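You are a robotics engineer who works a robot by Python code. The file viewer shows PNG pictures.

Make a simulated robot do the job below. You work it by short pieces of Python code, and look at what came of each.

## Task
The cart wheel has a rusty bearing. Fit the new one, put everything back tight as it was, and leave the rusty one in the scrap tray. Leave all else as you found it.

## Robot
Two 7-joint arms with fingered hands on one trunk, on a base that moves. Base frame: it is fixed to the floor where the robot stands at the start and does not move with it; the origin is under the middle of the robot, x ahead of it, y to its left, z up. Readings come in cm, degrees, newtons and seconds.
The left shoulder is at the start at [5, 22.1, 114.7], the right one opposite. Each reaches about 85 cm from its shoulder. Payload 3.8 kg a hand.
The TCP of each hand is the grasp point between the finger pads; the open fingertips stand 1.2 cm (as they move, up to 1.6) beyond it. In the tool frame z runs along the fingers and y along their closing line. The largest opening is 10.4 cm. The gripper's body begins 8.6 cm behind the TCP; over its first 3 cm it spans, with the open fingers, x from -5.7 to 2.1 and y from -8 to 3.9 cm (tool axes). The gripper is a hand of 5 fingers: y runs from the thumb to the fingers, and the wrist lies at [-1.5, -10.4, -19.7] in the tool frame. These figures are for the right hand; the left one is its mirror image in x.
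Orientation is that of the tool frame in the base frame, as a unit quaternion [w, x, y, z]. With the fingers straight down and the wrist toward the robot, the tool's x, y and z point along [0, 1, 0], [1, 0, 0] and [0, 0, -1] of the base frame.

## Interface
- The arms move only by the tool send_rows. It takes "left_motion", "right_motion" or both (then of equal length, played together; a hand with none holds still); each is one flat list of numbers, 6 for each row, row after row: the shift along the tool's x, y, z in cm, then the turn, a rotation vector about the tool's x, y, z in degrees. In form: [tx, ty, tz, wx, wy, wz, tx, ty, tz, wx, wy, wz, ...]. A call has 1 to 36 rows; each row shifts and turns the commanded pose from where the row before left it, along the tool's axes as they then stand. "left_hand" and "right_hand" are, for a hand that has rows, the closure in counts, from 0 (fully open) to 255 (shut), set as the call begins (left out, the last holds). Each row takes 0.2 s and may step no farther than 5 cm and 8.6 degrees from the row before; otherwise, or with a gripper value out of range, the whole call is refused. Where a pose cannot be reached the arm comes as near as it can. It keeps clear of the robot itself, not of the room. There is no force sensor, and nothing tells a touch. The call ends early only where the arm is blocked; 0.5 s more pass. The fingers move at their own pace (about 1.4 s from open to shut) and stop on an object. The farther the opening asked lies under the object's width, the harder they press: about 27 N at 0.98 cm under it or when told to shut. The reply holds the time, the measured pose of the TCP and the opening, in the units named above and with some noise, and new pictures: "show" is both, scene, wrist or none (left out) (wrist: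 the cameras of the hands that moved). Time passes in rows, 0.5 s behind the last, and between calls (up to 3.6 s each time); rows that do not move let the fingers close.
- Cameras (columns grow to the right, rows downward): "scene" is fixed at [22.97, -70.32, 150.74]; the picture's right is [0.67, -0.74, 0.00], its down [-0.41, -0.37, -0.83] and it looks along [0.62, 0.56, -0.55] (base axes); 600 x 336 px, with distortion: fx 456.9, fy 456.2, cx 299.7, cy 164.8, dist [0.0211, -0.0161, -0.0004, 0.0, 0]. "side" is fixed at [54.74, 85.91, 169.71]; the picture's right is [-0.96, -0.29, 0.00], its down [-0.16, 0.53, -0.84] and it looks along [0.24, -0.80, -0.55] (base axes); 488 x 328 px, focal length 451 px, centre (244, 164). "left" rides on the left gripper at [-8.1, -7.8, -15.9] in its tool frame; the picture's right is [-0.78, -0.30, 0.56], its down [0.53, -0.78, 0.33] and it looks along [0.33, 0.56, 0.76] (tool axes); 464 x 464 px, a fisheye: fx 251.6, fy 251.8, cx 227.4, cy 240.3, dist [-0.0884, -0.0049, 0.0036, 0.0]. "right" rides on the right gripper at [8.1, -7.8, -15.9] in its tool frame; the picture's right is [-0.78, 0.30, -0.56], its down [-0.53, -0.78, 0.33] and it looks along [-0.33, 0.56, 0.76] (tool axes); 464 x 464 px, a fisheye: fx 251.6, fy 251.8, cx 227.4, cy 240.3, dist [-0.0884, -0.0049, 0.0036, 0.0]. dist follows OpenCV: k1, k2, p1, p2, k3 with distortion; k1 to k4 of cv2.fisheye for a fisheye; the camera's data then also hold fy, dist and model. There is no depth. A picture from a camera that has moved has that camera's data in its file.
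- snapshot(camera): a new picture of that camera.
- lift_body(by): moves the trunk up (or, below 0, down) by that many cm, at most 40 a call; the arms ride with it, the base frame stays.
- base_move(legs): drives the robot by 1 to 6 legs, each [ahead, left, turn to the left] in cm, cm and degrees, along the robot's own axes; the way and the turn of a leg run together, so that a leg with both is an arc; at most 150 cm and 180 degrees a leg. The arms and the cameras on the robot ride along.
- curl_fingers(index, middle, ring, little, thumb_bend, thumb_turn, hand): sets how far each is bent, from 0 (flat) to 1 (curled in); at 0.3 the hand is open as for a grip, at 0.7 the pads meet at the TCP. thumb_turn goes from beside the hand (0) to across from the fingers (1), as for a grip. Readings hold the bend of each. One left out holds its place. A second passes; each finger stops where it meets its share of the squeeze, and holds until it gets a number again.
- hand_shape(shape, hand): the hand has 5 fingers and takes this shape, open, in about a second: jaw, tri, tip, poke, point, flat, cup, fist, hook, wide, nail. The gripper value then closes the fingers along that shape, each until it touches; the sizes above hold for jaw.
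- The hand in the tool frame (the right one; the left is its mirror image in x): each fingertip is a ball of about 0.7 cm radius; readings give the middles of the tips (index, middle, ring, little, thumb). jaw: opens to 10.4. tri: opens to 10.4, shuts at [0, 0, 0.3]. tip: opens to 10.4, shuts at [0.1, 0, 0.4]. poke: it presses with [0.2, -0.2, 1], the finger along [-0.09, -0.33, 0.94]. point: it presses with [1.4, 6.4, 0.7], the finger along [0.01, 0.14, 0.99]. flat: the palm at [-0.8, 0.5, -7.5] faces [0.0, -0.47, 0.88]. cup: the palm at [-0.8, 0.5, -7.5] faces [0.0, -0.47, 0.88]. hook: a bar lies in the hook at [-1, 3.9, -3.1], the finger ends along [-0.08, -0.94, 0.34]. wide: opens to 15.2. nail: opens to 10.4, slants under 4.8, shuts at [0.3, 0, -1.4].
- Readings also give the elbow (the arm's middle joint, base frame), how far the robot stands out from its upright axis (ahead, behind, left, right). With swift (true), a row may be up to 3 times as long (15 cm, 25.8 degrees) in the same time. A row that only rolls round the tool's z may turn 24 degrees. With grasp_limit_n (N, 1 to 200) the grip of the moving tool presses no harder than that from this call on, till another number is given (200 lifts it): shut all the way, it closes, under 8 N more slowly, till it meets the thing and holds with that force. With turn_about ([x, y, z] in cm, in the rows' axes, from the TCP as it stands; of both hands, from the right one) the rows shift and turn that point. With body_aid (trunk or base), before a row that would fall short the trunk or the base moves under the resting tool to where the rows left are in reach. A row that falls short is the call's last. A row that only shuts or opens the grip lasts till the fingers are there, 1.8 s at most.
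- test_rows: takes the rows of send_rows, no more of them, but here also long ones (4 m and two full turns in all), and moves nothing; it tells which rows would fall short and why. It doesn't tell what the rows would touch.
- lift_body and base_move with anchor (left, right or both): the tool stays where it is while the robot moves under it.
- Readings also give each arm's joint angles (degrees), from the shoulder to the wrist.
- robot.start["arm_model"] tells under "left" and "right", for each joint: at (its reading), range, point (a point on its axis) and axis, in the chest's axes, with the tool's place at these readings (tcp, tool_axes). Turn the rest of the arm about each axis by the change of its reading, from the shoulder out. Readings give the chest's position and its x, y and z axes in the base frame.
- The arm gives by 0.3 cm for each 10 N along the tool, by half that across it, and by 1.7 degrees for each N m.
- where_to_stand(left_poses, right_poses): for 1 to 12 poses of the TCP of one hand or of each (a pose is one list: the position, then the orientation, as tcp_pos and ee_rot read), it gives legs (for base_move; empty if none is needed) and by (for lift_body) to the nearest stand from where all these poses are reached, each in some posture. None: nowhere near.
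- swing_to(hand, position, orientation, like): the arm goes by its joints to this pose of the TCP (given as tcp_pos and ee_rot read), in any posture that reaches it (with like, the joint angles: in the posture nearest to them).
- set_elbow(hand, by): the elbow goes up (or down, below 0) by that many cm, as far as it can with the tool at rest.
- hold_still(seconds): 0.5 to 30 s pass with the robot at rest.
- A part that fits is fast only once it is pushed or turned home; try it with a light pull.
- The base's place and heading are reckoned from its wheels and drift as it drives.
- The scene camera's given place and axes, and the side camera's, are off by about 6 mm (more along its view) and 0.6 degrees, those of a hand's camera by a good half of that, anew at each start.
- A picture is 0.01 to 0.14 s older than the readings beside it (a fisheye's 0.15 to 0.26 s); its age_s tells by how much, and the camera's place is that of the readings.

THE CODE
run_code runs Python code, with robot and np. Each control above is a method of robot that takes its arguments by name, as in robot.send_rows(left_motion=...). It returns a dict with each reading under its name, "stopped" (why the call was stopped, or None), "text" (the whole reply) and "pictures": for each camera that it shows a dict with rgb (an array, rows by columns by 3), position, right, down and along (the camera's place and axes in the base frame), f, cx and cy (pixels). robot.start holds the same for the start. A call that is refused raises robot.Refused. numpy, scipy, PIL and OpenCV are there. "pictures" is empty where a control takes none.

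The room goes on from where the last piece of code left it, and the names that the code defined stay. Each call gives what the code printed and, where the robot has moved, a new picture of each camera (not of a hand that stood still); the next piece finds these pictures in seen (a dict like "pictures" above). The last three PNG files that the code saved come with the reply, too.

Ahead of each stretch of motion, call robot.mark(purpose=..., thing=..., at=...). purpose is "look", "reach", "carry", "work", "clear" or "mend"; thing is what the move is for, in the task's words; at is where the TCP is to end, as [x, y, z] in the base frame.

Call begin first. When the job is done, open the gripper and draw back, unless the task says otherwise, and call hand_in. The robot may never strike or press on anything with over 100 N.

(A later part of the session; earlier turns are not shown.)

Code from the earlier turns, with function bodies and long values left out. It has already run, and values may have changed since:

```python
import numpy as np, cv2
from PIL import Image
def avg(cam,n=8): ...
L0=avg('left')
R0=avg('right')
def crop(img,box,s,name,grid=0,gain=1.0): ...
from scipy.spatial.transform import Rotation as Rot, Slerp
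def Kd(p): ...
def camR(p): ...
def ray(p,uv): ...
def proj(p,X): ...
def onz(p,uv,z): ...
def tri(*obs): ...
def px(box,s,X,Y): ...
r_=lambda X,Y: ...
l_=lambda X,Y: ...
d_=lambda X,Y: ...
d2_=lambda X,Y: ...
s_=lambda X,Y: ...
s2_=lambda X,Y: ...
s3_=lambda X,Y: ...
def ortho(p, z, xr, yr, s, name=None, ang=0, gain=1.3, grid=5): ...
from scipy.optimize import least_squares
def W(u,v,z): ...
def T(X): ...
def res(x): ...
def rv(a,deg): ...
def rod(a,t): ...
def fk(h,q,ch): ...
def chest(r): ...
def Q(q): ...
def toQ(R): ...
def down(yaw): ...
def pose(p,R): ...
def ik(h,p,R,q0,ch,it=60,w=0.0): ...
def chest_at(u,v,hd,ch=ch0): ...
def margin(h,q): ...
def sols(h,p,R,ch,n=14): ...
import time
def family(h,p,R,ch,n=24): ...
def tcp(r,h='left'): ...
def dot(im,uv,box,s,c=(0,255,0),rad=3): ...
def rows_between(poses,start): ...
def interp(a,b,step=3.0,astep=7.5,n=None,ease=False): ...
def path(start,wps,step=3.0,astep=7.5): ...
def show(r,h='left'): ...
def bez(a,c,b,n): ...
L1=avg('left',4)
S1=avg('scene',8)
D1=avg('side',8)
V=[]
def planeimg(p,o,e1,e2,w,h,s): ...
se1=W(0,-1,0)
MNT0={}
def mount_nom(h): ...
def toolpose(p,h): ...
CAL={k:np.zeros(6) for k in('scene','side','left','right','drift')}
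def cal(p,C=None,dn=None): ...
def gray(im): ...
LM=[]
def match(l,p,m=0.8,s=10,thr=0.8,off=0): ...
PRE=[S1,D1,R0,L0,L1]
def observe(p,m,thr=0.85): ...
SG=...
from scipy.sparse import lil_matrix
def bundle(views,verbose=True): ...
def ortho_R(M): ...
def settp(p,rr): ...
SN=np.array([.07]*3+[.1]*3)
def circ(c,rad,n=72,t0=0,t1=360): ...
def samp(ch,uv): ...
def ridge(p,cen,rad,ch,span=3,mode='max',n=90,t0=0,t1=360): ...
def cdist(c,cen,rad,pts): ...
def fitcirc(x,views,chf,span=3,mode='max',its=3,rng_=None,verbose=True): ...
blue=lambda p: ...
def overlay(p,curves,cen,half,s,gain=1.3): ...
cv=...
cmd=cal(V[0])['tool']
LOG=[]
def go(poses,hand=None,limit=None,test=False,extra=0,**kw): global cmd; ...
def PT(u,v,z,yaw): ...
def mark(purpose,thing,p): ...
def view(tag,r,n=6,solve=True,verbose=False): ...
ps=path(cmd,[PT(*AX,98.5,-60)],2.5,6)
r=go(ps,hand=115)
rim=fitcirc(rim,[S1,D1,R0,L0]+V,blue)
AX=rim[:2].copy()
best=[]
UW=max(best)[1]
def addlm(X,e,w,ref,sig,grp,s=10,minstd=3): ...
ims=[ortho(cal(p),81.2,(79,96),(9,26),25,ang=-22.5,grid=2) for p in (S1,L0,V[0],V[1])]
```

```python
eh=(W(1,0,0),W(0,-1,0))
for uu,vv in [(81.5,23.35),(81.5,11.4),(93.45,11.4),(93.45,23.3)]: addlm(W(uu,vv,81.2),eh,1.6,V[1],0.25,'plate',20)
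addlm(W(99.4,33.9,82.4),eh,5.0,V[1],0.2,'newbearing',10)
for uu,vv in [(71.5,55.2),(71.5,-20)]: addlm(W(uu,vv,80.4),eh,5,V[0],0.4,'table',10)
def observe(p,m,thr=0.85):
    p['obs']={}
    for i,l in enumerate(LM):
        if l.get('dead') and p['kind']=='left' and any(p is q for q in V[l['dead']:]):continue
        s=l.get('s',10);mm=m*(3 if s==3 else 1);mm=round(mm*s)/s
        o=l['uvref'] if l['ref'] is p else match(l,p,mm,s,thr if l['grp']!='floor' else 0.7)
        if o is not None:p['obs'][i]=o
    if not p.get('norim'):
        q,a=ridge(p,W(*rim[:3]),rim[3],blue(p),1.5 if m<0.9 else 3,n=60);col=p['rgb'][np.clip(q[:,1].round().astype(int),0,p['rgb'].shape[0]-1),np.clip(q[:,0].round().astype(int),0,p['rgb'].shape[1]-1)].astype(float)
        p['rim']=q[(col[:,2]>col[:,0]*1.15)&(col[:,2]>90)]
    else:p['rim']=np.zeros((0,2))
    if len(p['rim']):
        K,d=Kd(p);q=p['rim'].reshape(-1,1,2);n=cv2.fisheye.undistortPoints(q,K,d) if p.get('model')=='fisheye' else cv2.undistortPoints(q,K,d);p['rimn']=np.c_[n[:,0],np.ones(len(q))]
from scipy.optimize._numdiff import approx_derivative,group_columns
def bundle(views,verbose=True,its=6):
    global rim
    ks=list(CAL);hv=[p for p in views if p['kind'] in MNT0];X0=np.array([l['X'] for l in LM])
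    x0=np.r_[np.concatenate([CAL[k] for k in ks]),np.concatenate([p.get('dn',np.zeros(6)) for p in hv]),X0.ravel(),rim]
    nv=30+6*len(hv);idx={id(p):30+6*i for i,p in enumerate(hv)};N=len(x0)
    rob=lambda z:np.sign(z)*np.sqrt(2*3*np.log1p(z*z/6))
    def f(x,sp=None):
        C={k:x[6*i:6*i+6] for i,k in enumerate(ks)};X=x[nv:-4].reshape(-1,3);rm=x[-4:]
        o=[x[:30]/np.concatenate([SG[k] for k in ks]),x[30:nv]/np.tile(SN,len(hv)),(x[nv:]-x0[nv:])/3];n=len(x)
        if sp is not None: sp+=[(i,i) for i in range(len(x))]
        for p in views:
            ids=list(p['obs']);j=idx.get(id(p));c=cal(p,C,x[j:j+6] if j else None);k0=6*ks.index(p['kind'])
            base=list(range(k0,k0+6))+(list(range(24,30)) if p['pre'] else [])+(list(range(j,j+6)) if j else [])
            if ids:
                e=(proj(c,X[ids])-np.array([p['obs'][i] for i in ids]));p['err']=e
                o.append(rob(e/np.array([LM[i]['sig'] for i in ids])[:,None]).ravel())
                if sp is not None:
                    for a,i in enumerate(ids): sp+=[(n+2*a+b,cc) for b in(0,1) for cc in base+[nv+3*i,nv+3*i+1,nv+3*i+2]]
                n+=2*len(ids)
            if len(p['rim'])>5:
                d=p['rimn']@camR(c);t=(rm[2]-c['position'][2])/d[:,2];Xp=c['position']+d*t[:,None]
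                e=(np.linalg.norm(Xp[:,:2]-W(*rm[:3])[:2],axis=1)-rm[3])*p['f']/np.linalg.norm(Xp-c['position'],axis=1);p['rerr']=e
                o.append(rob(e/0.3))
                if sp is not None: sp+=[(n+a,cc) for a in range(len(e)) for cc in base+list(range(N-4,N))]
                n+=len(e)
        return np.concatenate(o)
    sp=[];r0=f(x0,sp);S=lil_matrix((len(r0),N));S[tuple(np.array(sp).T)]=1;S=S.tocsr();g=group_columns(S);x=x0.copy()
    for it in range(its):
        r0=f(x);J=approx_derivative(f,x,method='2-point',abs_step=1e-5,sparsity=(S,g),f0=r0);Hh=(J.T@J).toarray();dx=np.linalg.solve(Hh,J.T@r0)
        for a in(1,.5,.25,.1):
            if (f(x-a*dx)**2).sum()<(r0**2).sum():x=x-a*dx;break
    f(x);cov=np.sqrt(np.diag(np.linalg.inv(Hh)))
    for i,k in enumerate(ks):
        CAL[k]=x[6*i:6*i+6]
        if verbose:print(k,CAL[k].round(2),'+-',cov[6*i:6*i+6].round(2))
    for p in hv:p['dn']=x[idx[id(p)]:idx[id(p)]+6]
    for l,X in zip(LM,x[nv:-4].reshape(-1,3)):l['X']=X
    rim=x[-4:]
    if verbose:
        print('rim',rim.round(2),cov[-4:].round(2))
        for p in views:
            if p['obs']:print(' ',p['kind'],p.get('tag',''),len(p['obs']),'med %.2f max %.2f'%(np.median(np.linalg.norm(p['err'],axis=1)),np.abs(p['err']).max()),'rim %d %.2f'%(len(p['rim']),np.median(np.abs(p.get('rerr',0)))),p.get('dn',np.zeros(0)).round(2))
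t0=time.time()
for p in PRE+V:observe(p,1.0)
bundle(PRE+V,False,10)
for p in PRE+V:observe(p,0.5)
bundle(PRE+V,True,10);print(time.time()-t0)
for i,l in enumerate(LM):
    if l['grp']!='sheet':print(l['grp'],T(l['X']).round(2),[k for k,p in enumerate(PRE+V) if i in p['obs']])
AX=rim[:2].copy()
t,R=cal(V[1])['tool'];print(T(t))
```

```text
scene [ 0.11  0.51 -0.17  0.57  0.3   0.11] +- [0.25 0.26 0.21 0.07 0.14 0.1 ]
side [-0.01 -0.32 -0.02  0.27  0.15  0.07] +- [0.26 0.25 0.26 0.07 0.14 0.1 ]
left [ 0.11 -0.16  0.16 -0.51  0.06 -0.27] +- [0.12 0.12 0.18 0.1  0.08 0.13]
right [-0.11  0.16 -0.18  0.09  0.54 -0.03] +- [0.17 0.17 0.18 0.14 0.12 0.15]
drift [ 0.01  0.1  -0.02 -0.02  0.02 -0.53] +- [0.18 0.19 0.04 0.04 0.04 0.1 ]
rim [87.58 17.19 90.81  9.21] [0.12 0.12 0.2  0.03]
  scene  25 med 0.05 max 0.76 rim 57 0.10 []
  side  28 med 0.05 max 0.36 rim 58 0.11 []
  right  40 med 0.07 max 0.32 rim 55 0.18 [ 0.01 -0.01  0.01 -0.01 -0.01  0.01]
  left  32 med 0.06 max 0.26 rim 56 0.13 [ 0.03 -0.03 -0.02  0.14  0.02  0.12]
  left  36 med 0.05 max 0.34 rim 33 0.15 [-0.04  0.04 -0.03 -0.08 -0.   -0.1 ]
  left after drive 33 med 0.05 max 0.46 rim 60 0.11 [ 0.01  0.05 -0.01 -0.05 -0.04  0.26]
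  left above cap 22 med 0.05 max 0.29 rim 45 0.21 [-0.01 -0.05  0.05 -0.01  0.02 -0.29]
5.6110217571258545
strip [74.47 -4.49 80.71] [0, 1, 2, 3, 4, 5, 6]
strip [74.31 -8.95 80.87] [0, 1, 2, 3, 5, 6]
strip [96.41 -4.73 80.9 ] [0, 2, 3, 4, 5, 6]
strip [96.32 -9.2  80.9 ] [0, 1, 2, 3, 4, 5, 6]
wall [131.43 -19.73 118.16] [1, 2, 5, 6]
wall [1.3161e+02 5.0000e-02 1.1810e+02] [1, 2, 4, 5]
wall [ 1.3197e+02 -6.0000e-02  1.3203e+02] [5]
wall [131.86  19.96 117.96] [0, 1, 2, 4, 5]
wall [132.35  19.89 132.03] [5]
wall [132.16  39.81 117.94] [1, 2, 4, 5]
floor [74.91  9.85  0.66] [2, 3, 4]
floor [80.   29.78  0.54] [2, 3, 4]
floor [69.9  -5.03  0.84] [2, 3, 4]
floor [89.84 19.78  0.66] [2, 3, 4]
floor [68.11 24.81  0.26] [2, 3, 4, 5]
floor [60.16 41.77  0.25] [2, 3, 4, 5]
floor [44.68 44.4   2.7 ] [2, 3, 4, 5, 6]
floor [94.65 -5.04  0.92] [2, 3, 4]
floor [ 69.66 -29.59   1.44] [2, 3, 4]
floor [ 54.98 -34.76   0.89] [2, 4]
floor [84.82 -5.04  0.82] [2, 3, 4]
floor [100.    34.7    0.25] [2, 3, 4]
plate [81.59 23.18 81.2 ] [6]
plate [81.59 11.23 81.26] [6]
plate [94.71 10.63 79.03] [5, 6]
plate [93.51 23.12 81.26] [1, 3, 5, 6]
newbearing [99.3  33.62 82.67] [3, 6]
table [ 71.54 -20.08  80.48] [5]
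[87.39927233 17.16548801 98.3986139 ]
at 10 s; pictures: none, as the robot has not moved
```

```python
SN=np.array([.08]*3+[.25]*3)
bundle(PRE+V,False,8);AX=rim[:2].copy();print(rim,CAL['left'].round(2))
off=cal(V[-1])['tool'][0]-cmd[0];print(T(off))
cmd=(cmd[0]+off*0.7,cmd[1])
mark('reach','red cap',W(*AX,94.95))
r=go(path(cmd,[PT(*AX,94.95,-60)],1.5))
r=go([],hand=255,limit=20,extra=1)
v=view('cap gripped',r)
print(r['left_bend'])
crop(v['rgb'],(170,230,290,350),8,'a.png',10,1.3)
```

```text
[87.58776144 17.16568483 90.81722421  9.2058953 ] [ 0.1  -0.15  0.16 -0.49  0.07 -0.27]
[-0.09330947  0.00413077 -0.09489906]
t 11.2 stopped None | tcp(uvz) [87.66 17.16 95.03] yaw -60.0 z [-0.003  0.001 -1.   ] | w 5.63 | q [48.3, 46.1, -30.2, 115.9, 74.7, -82.9, -12.7] elbow [ 61.  46. 100.]
   read-cmd [ 0.08 -0.    0.08] [ 0.12 -0.11  0.05] tips [[-0.91, 3.52, 0.41], [0.92, 3.65, 0.39], [2.46, -0.63, -5.49], [3.58, -0.83, -6.08], [0.03, -3.63, 0.32]]
t 12.9 stopped None | tcp(uvz) [87.68 17.14 95.06] yaw -60.0 z [-0.001  0.002 -1.   ] | w 2.17 | q [48.3, 46.1, -30.3, 115.9, 74.7, -82.9, -12.7] elbow [ 61.  46. 100.]
   read-cmd [ 0.09 -0.03  0.11] [0.11 0.01 0.05] tips [[-0.89, 1.66, 0.44], [0.9, 1.65, 0.4], [2.52, -0.72, -5.54], [3.8, -0.87, -6.39], [0.04, -2.11, 0.35]]
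view 2 cap gripped n 22 tool [87.7  17.12 95.02] tool-cmd [ 0.11 -0.05  0.07] [0.12 0.11 0.24] mount [ 0.16 -0.18  0.16 -0.5   0.06 -0.25]
[0.62, 0.62, 0.96, 0.97, 0.59, 1.0]
at 13 s; pictures: scene, left, side, a.png
```

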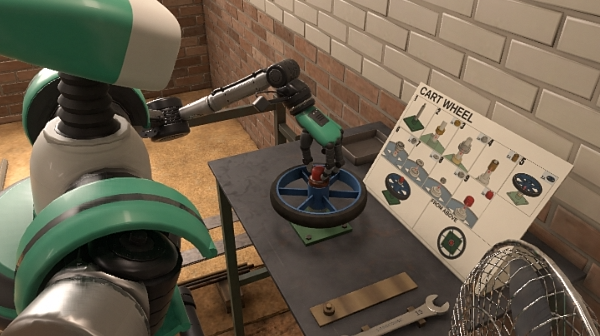

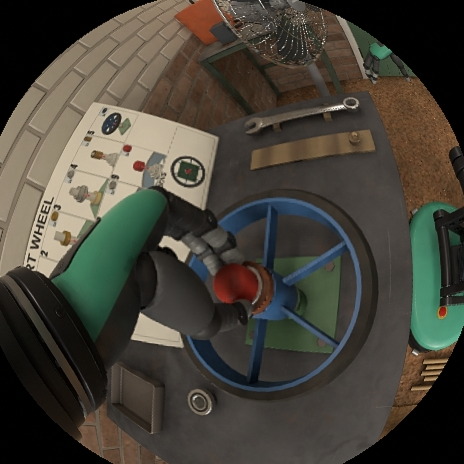

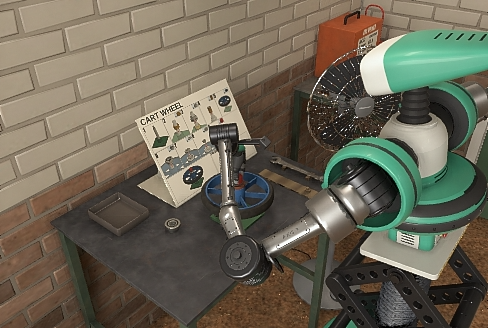

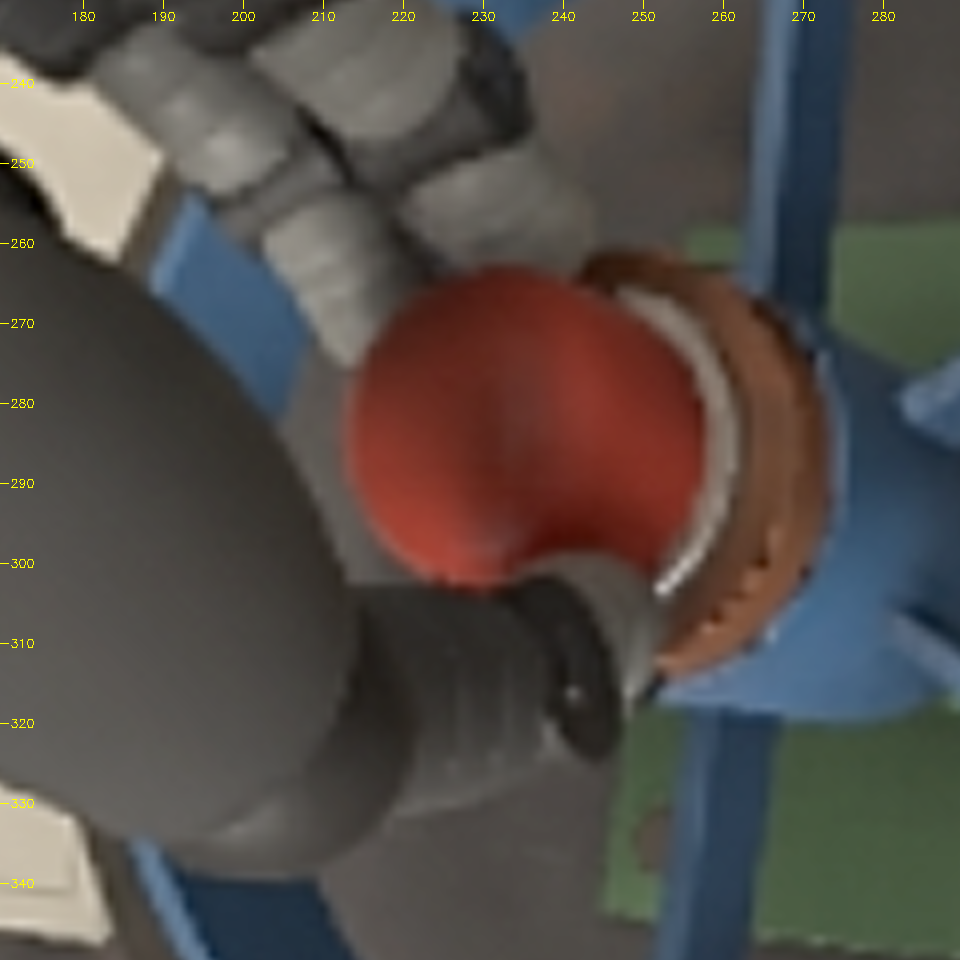

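```python
CAPZ=94.95
mark('work','pull the red cap off',W(*AX,98.6))
r=go(path(cmd,[PT(*AX,96.2,-60)+(0.45,),PT(*AX,98.6,-60)+(1.2,)]))
v=view('cap pulled',r)
crop(v['rgb'],(190,230,310,350),8,'a.png',10,1.3)
crop(seen['scene']['rgb'],(290,135,350,205),12,'b.png',10,1.3)
```

```text
t 14.4 stopped None | tcp(uvz) [87.61 17.22 98.81] yaw -60.0 z [-0.001  0.002 -1.   ] | w 1.98 | q [53.2, 45.2, -29.2, 115.7, 77.3, -87.2, -10.5] elbow [ 63.  46. 101.]
   read-cmd [0.02 0.05 0.21] [0.11 0.01 0.05] tips [[-0.9, 1.58, 0.38], [0.84, 1.64, 0.47], [2.47, -0.45, -6.5], [3.7, -0.68, -7.2], [0.03, -2.16, 0.35]]
view 3 cap pulled n 22 tool [87.63 17.26 98.64] tool-cmd [0.04 0.1  0.04] [0.11 0.17 0.15] mount [ 0.15 -0.18  0.17 -0.52  0.05 -0.23]
at 14 s; pictures: scene, left, side, a.png, b.png
```

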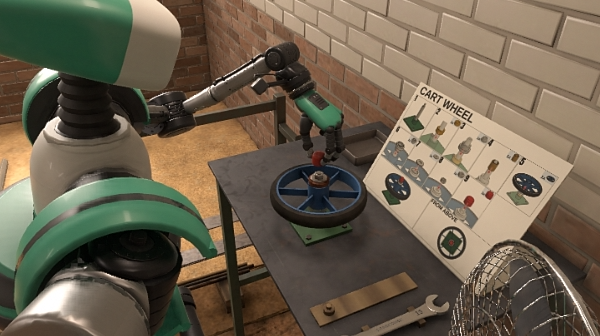

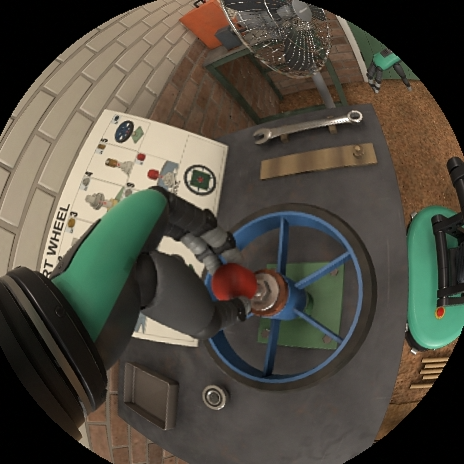

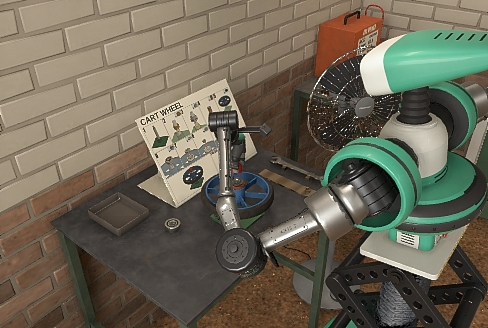

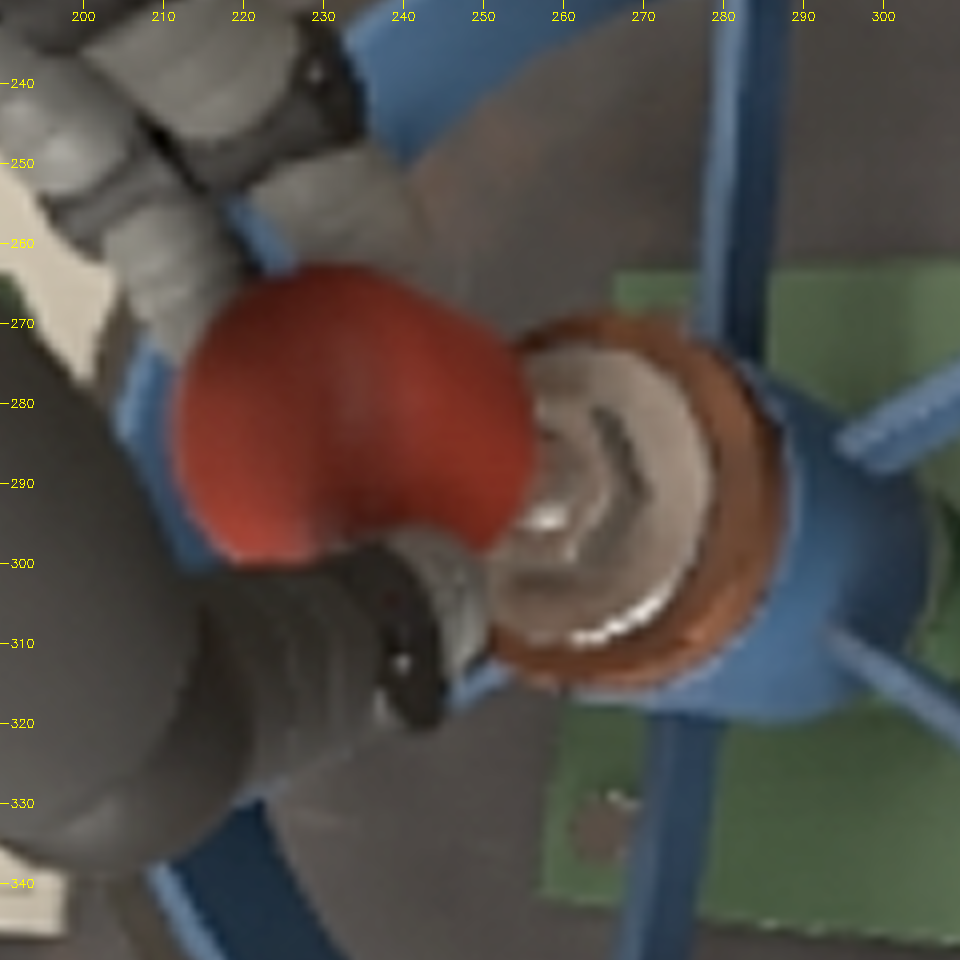

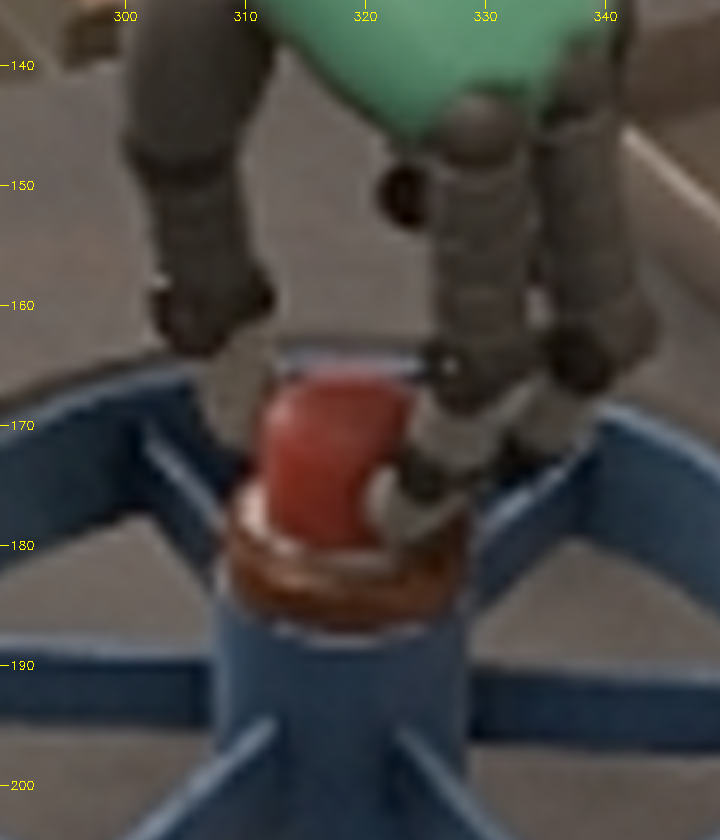

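```python
def simarm(poses,r,verbose=True):
    q=np.array(r['left_joint angles'],float);ch=chest(r);worst=(99,)
    for i,(p,R) in enumerate(poses):
        q,e=ik('left',p,R,q,ch);ps=fk('left',q,ch)[3];el=ps[3];wr=ps[5]
        seg=np.array([T(el+(wr-el)*t) for t in np.linspace(0,1,20)]);rr=np.hypot(seg[:,0]-AX[0],seg[:,1]-AX[1])
        d=np.minimum(np.hypot(np.maximum(rr-11,0),seg[:,2]-91),np.hypot(np.maximum(rr-2,0),seg[:,2]-95.5)).min()
        if d<worst[0]:worst=(round(d,1),i,T(el).round(0),q.round(0))
    print('min forearm-axis clearance',worst,'end q',q.round(0),'elbow',T(el).round(0),'err %.2f'%e)
CAP=np.array([92.5,-6.9])
ps=bez(cmd,W(91,-6,100),PT(*CAP,85,-72),10)
go(ps,test=True);simarm(ps+path(ps[-1],[PT(*CAP,82.3,-72),PT(86,-14.6,86,-90),PT(86,-14.6,82,-90)]),r)
print([T(p).round(1) for p,R in ps])
S2=avg('scene',8);S2['kind']='scene';S2['pre']=1
Image.fromarray(np.hstack([overlay(S2,[],W(*AX,93.5),14,20),ortho(cal(V[3]),94.4,(AX[0]-2.8,AX[0]+2.8),(AX[1]-2.8,AX[1]+2.8),100,ang=-22.5,grid=1)[:560,:560]])).save('a.png')
```

```text
10 rows: every row is in reach
min forearm-axis clearance (np.float64(6.5), 10, array([69., 28., 97.]), array([ 59.,   9., -57.,  78.,  58., -67., -20.])) end q [ 60.  -1. -62.  74.  63. -69. -32.] elbow [69. 23. 97.] err 0.00
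[array([88.3, 12.8, 98.7]), array([88.9,  8.8, 98.5]), array([89.5,  5.3, 98. ]), array([90. ,  2.2, 97.1]), array([90.5, -0.4, 95.9]), array([91. , -2.6, 94.4]), array([91.4, -4.4, 92.5]), array([91.8, -5.6, 90.3]), array([92.2, -6.5, 87.8]), array([92.5, -6.9, 85. ])]
at 14 s; pictures: scene, side, a.png
```

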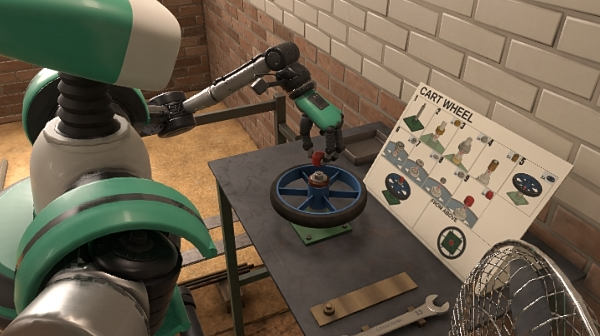

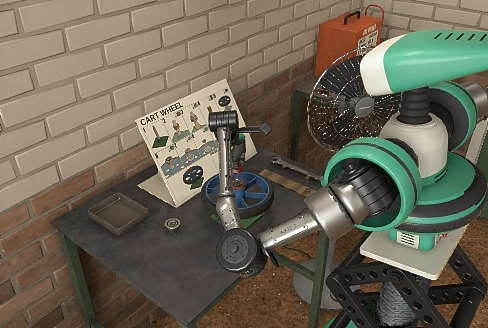

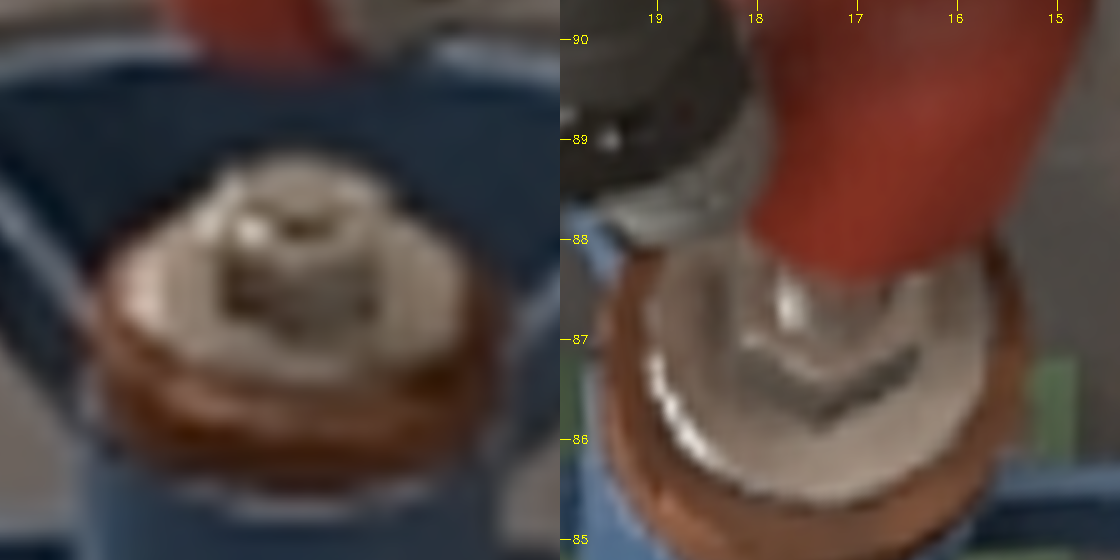

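```python
mark('carry','red cap to the wooden strip',W(*CAP,82.3))
ps=bez(cmd,W(91,-6,100),PT(*CAP,86.5,-72),10)
r=go(ps)
simarm(path(cmd,[PT(*CAP,82.3,-72),PT(86,-14.6,86,-90),PT(86,-14.6,82,-90)]),r)
v=view('over strip',r)
crop(v['rgb'],(200,120,440,330),5,'a.png',10,1.2)
```

```text
t 16.9 stopped None | tcp(uvz) [92.53 -6.97 86.62] yaw -71.9 z [-0.001  0.004 -1.   ] | w 1.98 | q [61.7, 8.4, -54.9, 81.0, 58.9, -72.0, -17.7] elbow [70. 28. 98.]
   read-cmd [ 0.03 -0.07  0.12] [ 0.23 -0.01 -0.14] tips [[-0.9, 1.58, 0.38], [0.84, 1.64, 0.47], [2.47, -0.45, -6.5], [3.7, -0.68, -7.2], [0.03, -2.16, 0.35]]
min forearm-axis clearance (np.float64(6.5), 1, array([69., 28., 97.]), array([ 58.,   9., -56.,  78.,  58., -67., -21.])) end q [ 59.  -1. -61.  74.  63. -69. -32.] elbow [69. 23. 97.] err 0.00
view 4 over strip n 3 tool [92.52 -6.96 86.64] tool-cmd [ 0.02 -0.06  0.14] [ 0.22 -0.18 -0.03] mount [ 0.19 -0.22  0.15 -0.44  0.11 -0.15]
at 17 s; pictures: scene, left, side, a.png
```

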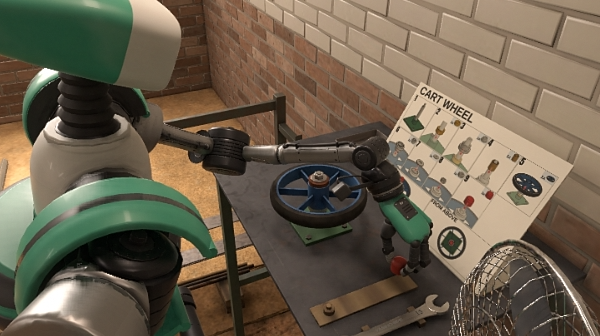

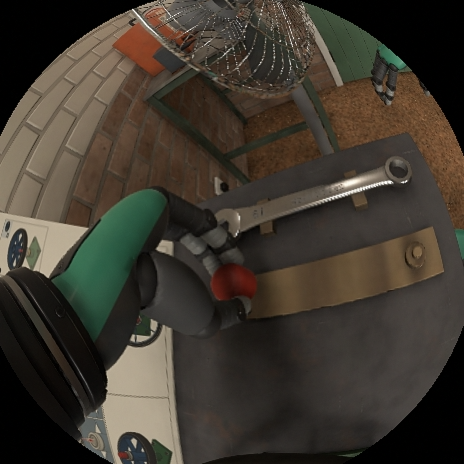

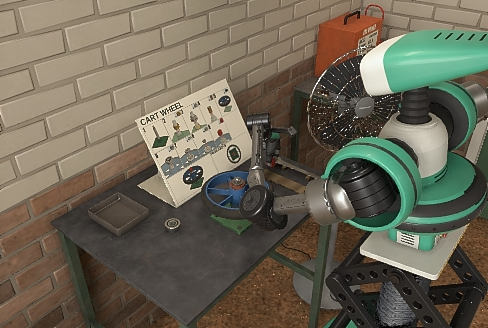

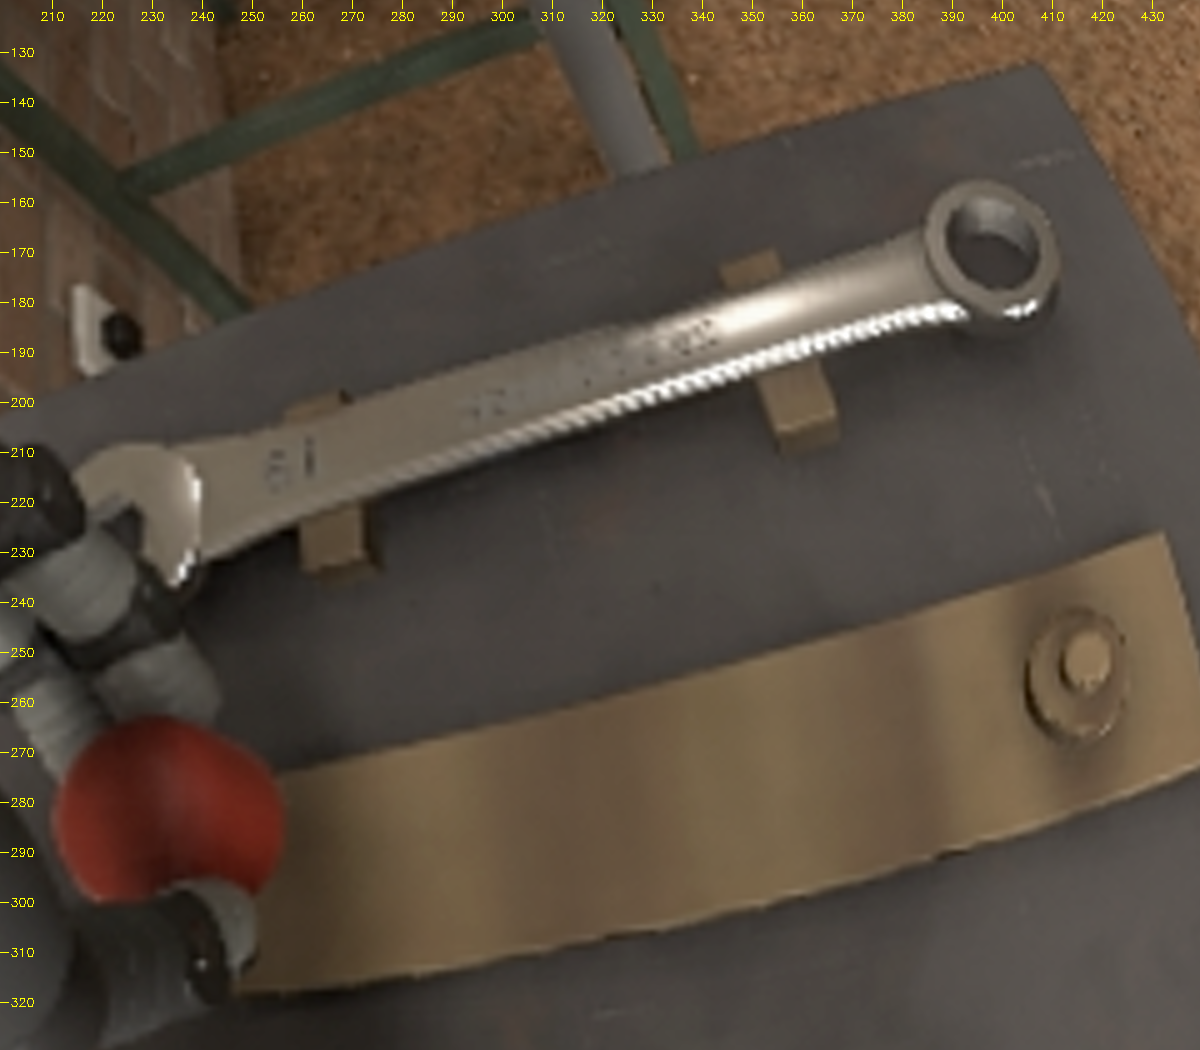

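```python
print(v['obs'].keys(),v['err'].round(2),v['dn'].round(2))
S2=avg('scene',8);S2['kind']='scene';S2['pre']=1
ims=[ortho(cal(p),80.85,(72,100),(-19,-3),22,ang=-22.5,grid=2) for p in (S1,V[1],V[2],V[4])]
ims2=[ortho(cal(p),82.3,(72,100),(-19,-3),22,ang=-22.5,grid=2) for p in (S1,V[1],V[2],V[4])]
Image.fromarray(np.hstack(ims)).save('a.png');Image.fromarray(np.hstack(ims2)).save('b.png')
t,R=cal(v)['tool']
cv=[circ(t+R@[0,-.2,z],1.5) for z in (1.45,-0.3)]
Image.fromarray(np.hstack([overlay(S2,cv,t,16,18),overlay(v,cv,t,32,9)])).save('c.png')
```

```text
dict_keys([7, 20, 21]) [[ 0.    0.  ]
 [-0.08  0.38]
 [ 0.06 -0.52]] [ 0.04 -0.01  0.05 -0.05 -0.19  0.14]
at 17 s; pictures: a.png, b.png, c.png
```

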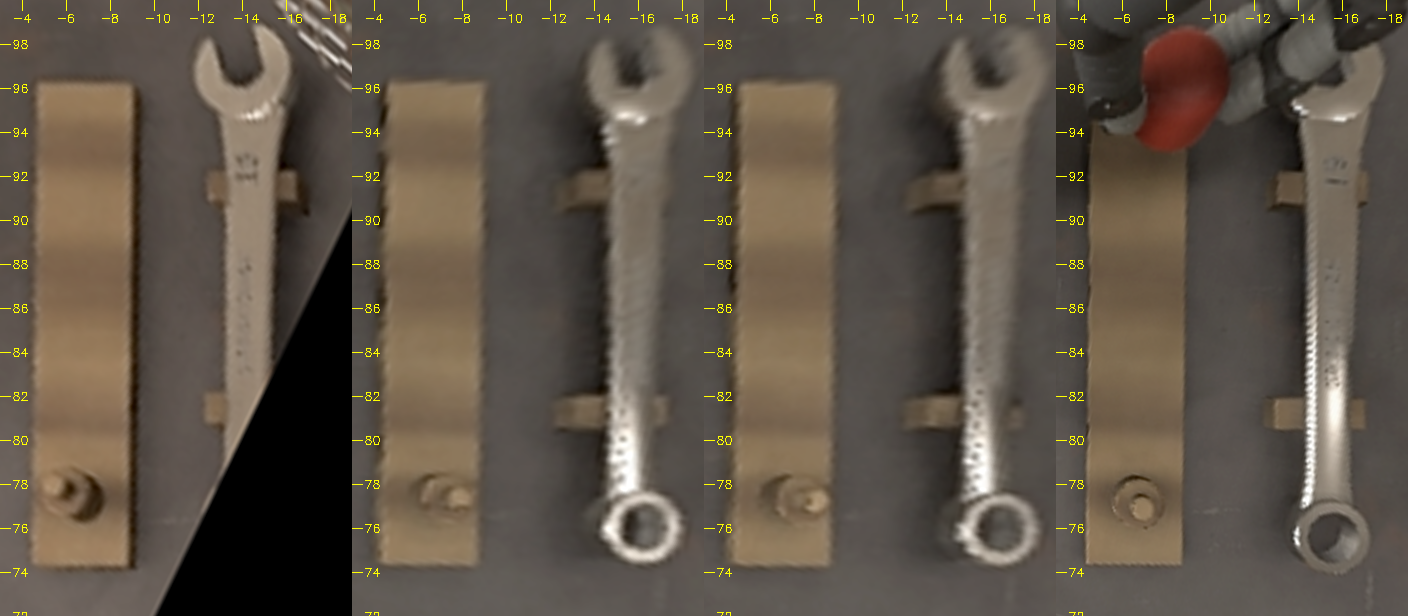

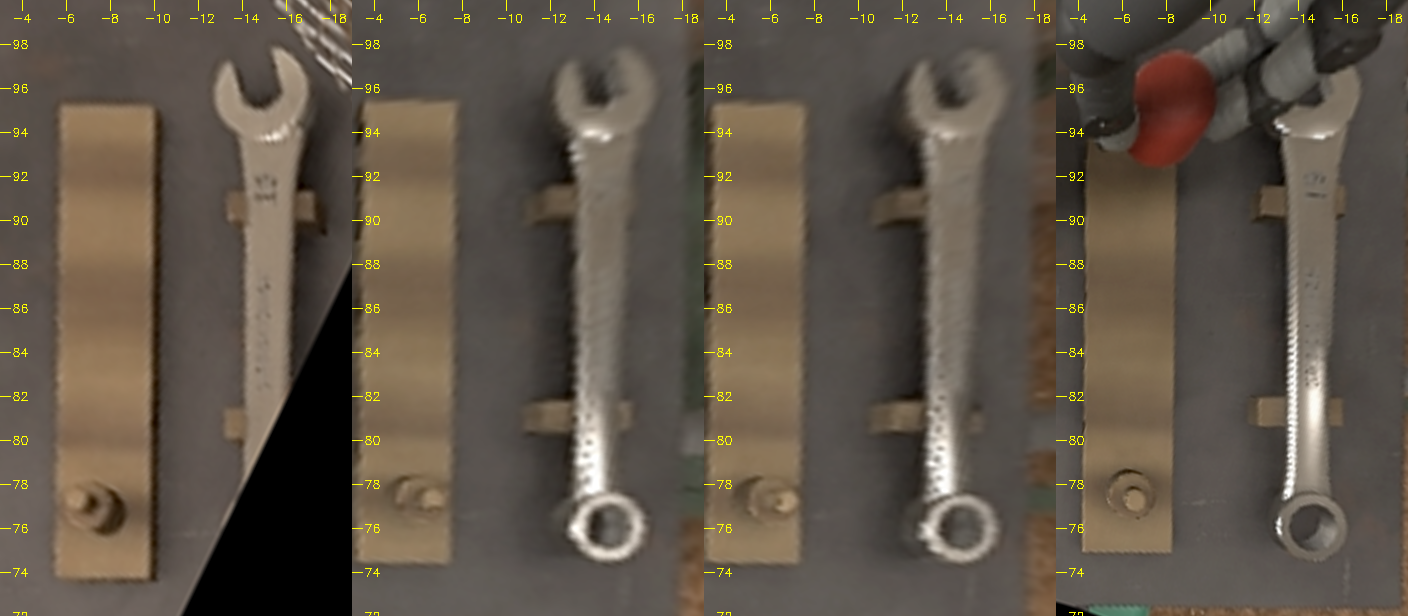

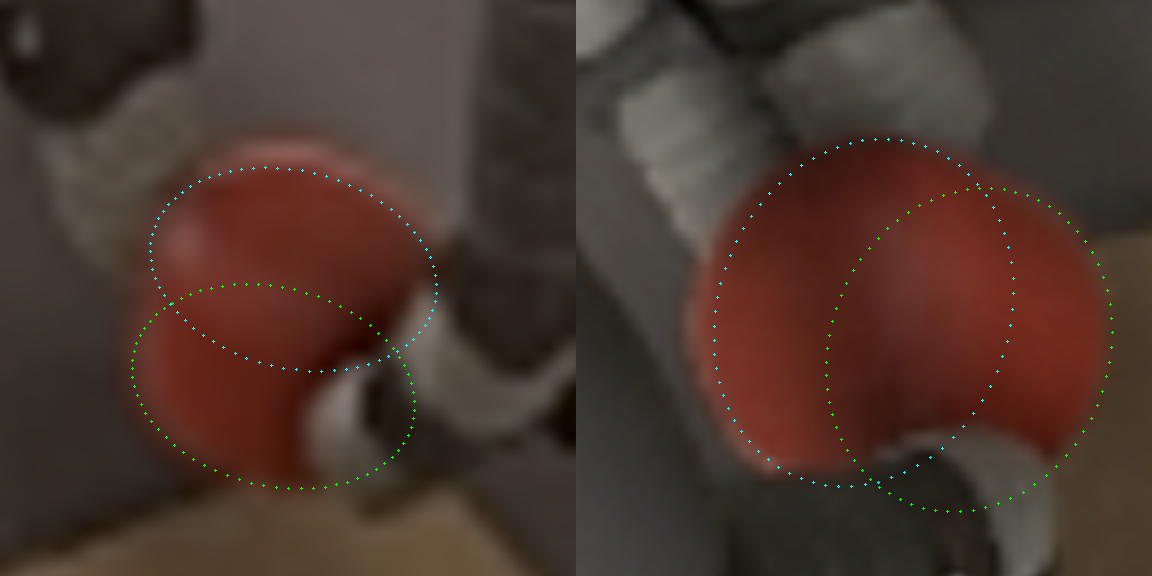

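```python
CAP=np.array([92.5,-6.85])
r=go(path(cmd,[PT(*CAP,83.0,-72)+(1.5,),PT(*CAP,82.15,-72)+(0.45,)]))
v=view('cap down',r);CAPCMD=cmd
crop(v['rgb'],(170,230,290,350),6,'a.png',10,1.3)
```

```text
t 18.4 stopped None | tcp(uvz) [92.62 -6.59 82.29] yaw -71.9 z [ 0.     0.004 -1.   ] | w 1.98 | q [58.2, 8.8, -56.2, 78.8, 57.4, -67.6, -20.5] elbow [69. 28. 97.]
   read-cmd [0.12 0.26 0.14] [ 0.23  0.11 -0.14] tips [[-0.9, 1.58, 0.38], [0.84, 1.64, 0.47], [2.47, -0.45, -6.5], [3.7, -0.68, -7.2], [0.03, -2.16, 0.35]]
view 5 cap down n 1 tool [92.5  -6.71 82.34] tool-cmd [0.   0.14 0.19] [ 0.28 -0.06 -0.32] mount [ 0.2  -0.19  0.15 -0.47  0.1  -0.21]
at 18 s; pictures: scene, left, side, a.png
```

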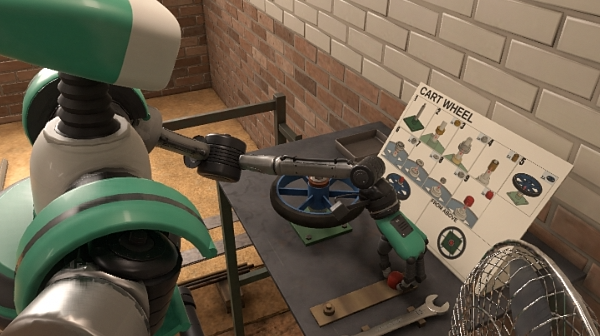

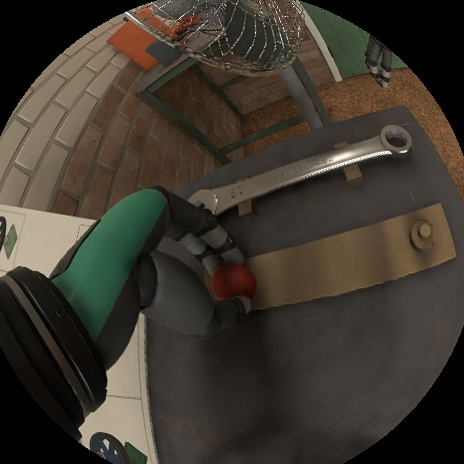

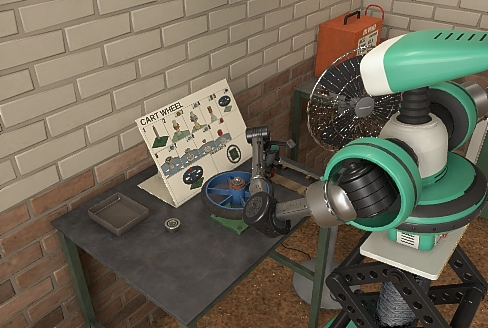

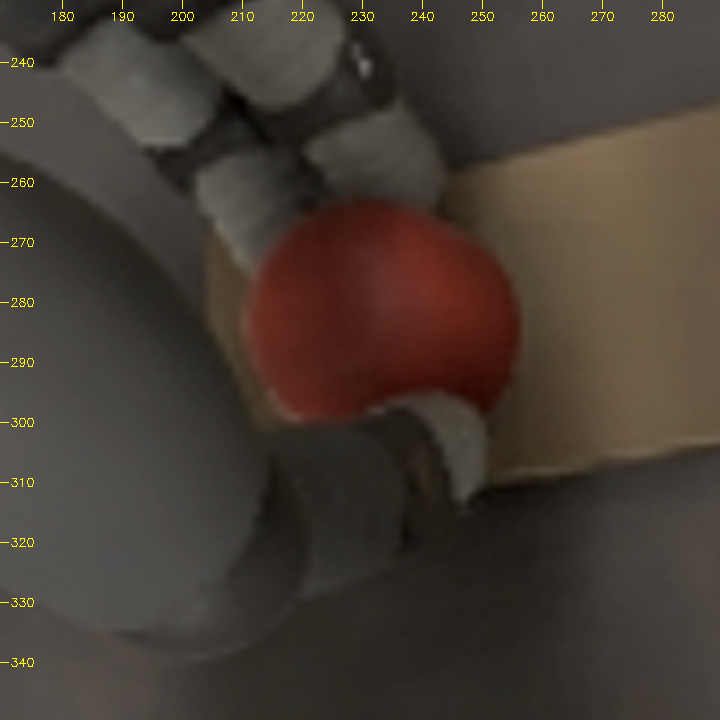

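```python
mark('clear','red cap',W(91.5,-7.5,86))
r=go([],hand=125,extra=1)
va=avg('left',4)
r=go(path(cmd,[PT(*CAP,84.6,-72)+(1.3,),PT(90.5,-8,86.3,-78)]))
mark('reach','wrench',W(85,-14.85,82.2))
r=robot.hand_shape(shape='jaw',hand='left')
ps=path(cmd,[PT(85,-14.85,85.3,-91)],2.0,4)
r=go(ps,hand=135)
v=view('over wrench',r)
Image.fromarray(np.hstack([crop(V[5]['rgb'],(190,245,270,325),7,None,10,1.3),crop(va['rgb'],(190,245,270,325),7,None,10,1.3)])).save('a.png')
crop(v['rgb'],(110,160,440,400),3.6,'b.png',10,1.2)
```

```text
t 20.3 stopped None | tcp(uvz) [92.65 -6.63 82.26] yaw -71.9 z [-0.001  0.004 -1.   ] | w 5.28 | q [58.2, 8.7, -56.2, 78.6, 57.4, -67.6, -20.5] elbow [69. 28. 97.]
   read-cmd [0.15 0.22 0.11] [ 0.23 -0.01 -0.14] tips [[-0.89, 3.26, 0.4], [0.74, 3.3, 0.37], [2.5, -0.71, -5.47], [3.6, -0.89, -6.22], [0.02, -3.41, 0.36]]
t 21.4 stopped None | tcp(uvz) [90.6  -7.96 86.44] yaw -77.8 z [ 0.003  0.005 -1.   ] | w 5.28 | q [61.0, 7.8, -55.5, 82.2, 61.0, -73.1, -22.2] elbow [70. 28. 98.]
   read-cmd [0.1  0.04 0.14] [ 0.25  0.21 -0.17] tips [[-0.89, 3.26, 0.4], [0.74, 3.3, 0.37], [2.48, -0.67, -5.56], [3.62, -0.8, -6.28], [0.02, -3.41, 0.36]]
t 23.8 stopped None | tcp(uvz) [ 85.17 -14.68  85.52] yaw -90.8 z [ 0.001  0.004 -1.   ] | w 4.8 | q [61.0, -1.0, -60.0, 78.5, 62.8, -73.4, -28.6] elbow [70. 23. 98.]
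   read-cmd [0.17 0.17 0.22] [ 0.25  0.07 -0.18] tips [[-0.66, 2.96, 0.35], [1.14, 3.2, 0.33], [2.66, 3.3, 0.02], [4.31, 3.39, -1.21], [-0.04, -3.11, 0.18]]
view 6 over wrench n 4 tool [ 85.15 -14.69  85.47] tool-cmd [0.15 0.16 0.17] [ 0.37  0.   -0.3 ] mount [ 0.21 -0.27  0.16 -0.46  0.16 -0.15]
at 24 s; pictures: scene, left, side, a.png, b.png
```

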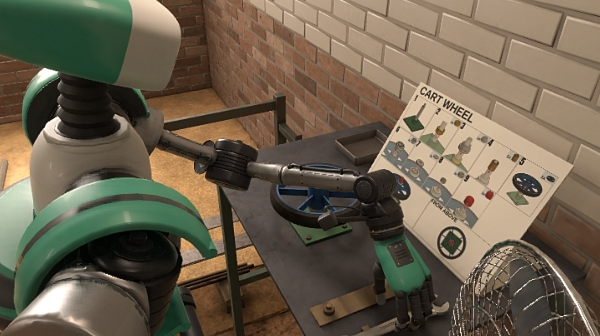

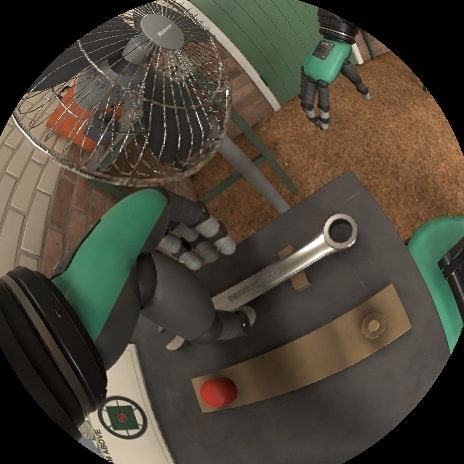

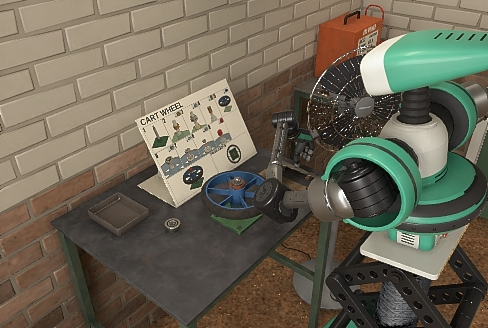

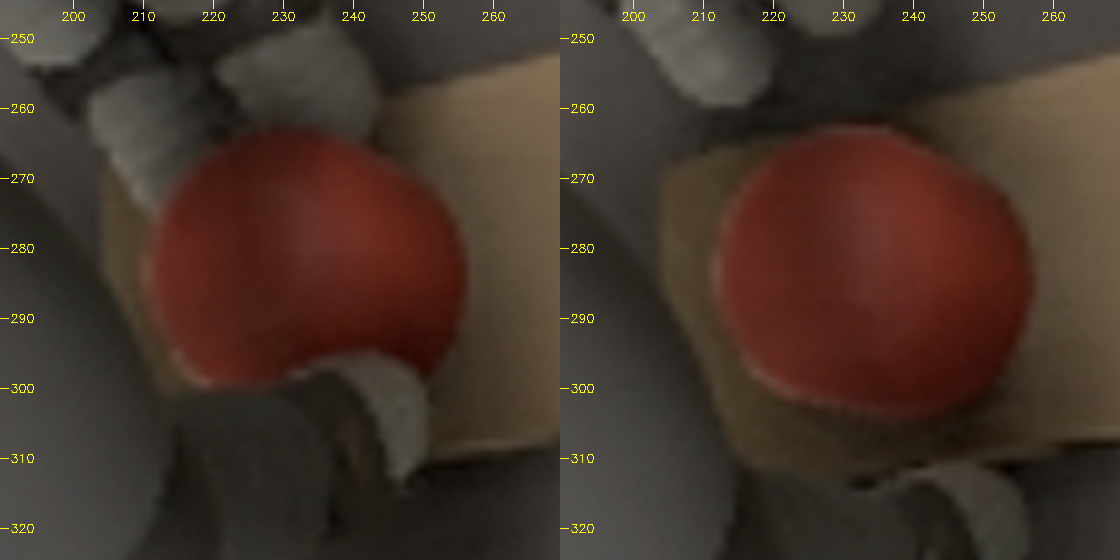

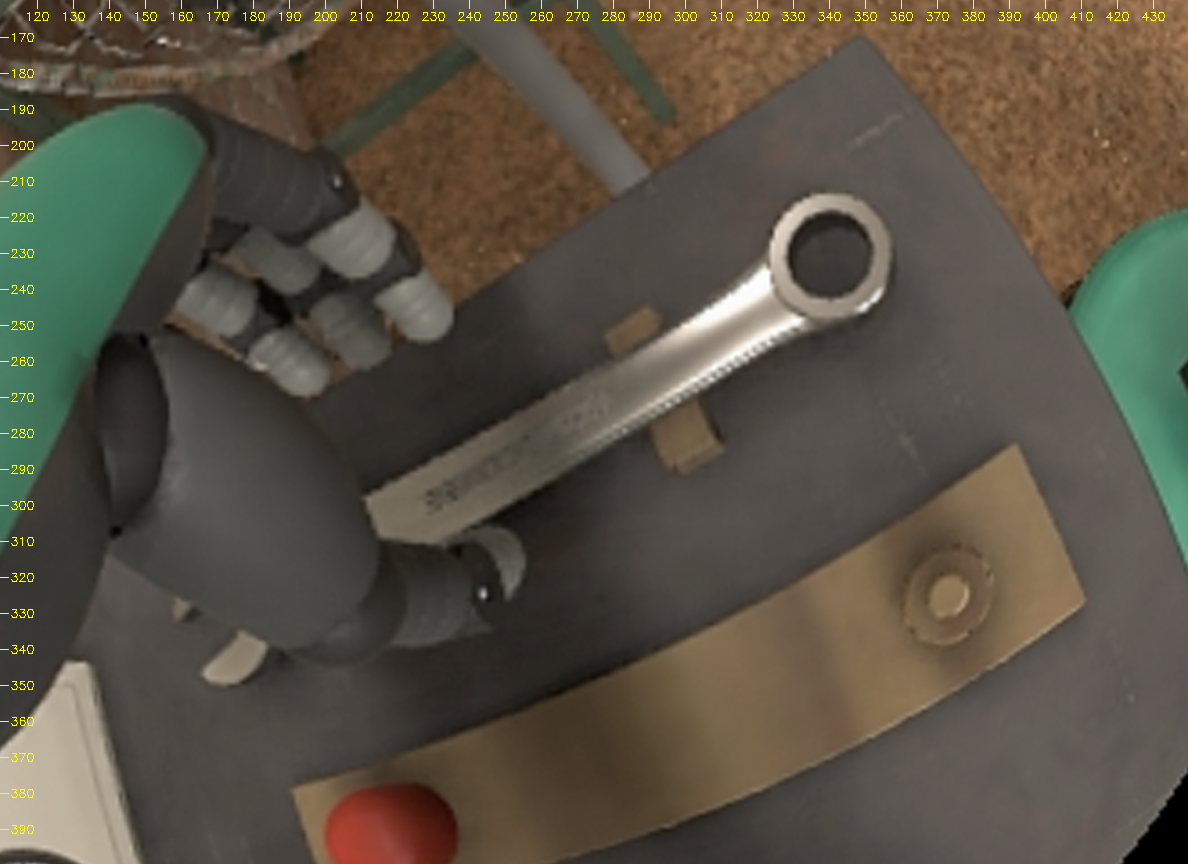

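```python
c6=cal(V[6]);c4=cal(V[4])
p6=lambda X,Y:px((110,160),3.6,X,Y);p4=lambda X,Y:px((200,120),5,X,Y)
for nm,a,b in [('ring',p6(831,255),p4(993,247)),('pegtop',p6(948,596),p4(1086,657)),('strip nr',p6(1016,446),p4(1163,534)),('table corner',p6(862,36),p4(1040,62)),('block',p6(722,452),p4(835,420))]:
    X,e=tri((c6,a),(c4,b));print(nm,T(X).round(2),e)
ims=[ortho(cal(p),82.05,(72,100),(-19,-10),36,ang=-22.5,grid=1) for p in (S1,V[1],V[4],V[6])]
Image.fromarray(np.hstack(ims)).save('a.png')
```

```text
ring [ 75.93 -14.69  81.98] [array([-0.1, -0. ]), array([0.1, 0. ])]
pegtop [77.27 -6.54 82.37] [array([-0.2, -0. ]), array([0.1, 0.1])]
strip nr [74.28 -8.6  80.72] [array([-0.1, -0. ]), array([0.1, 0.1])]
table corner [ 71.34 -20.12  80.43] [array([-0.4, -0.1]), array([0.3, 0.2])]
block [ 80.54 -12.39  81.4 ] [array([-1.2, -0.4]), array([0.9, 0.7])]
at 24 s; pictures: a.png
```

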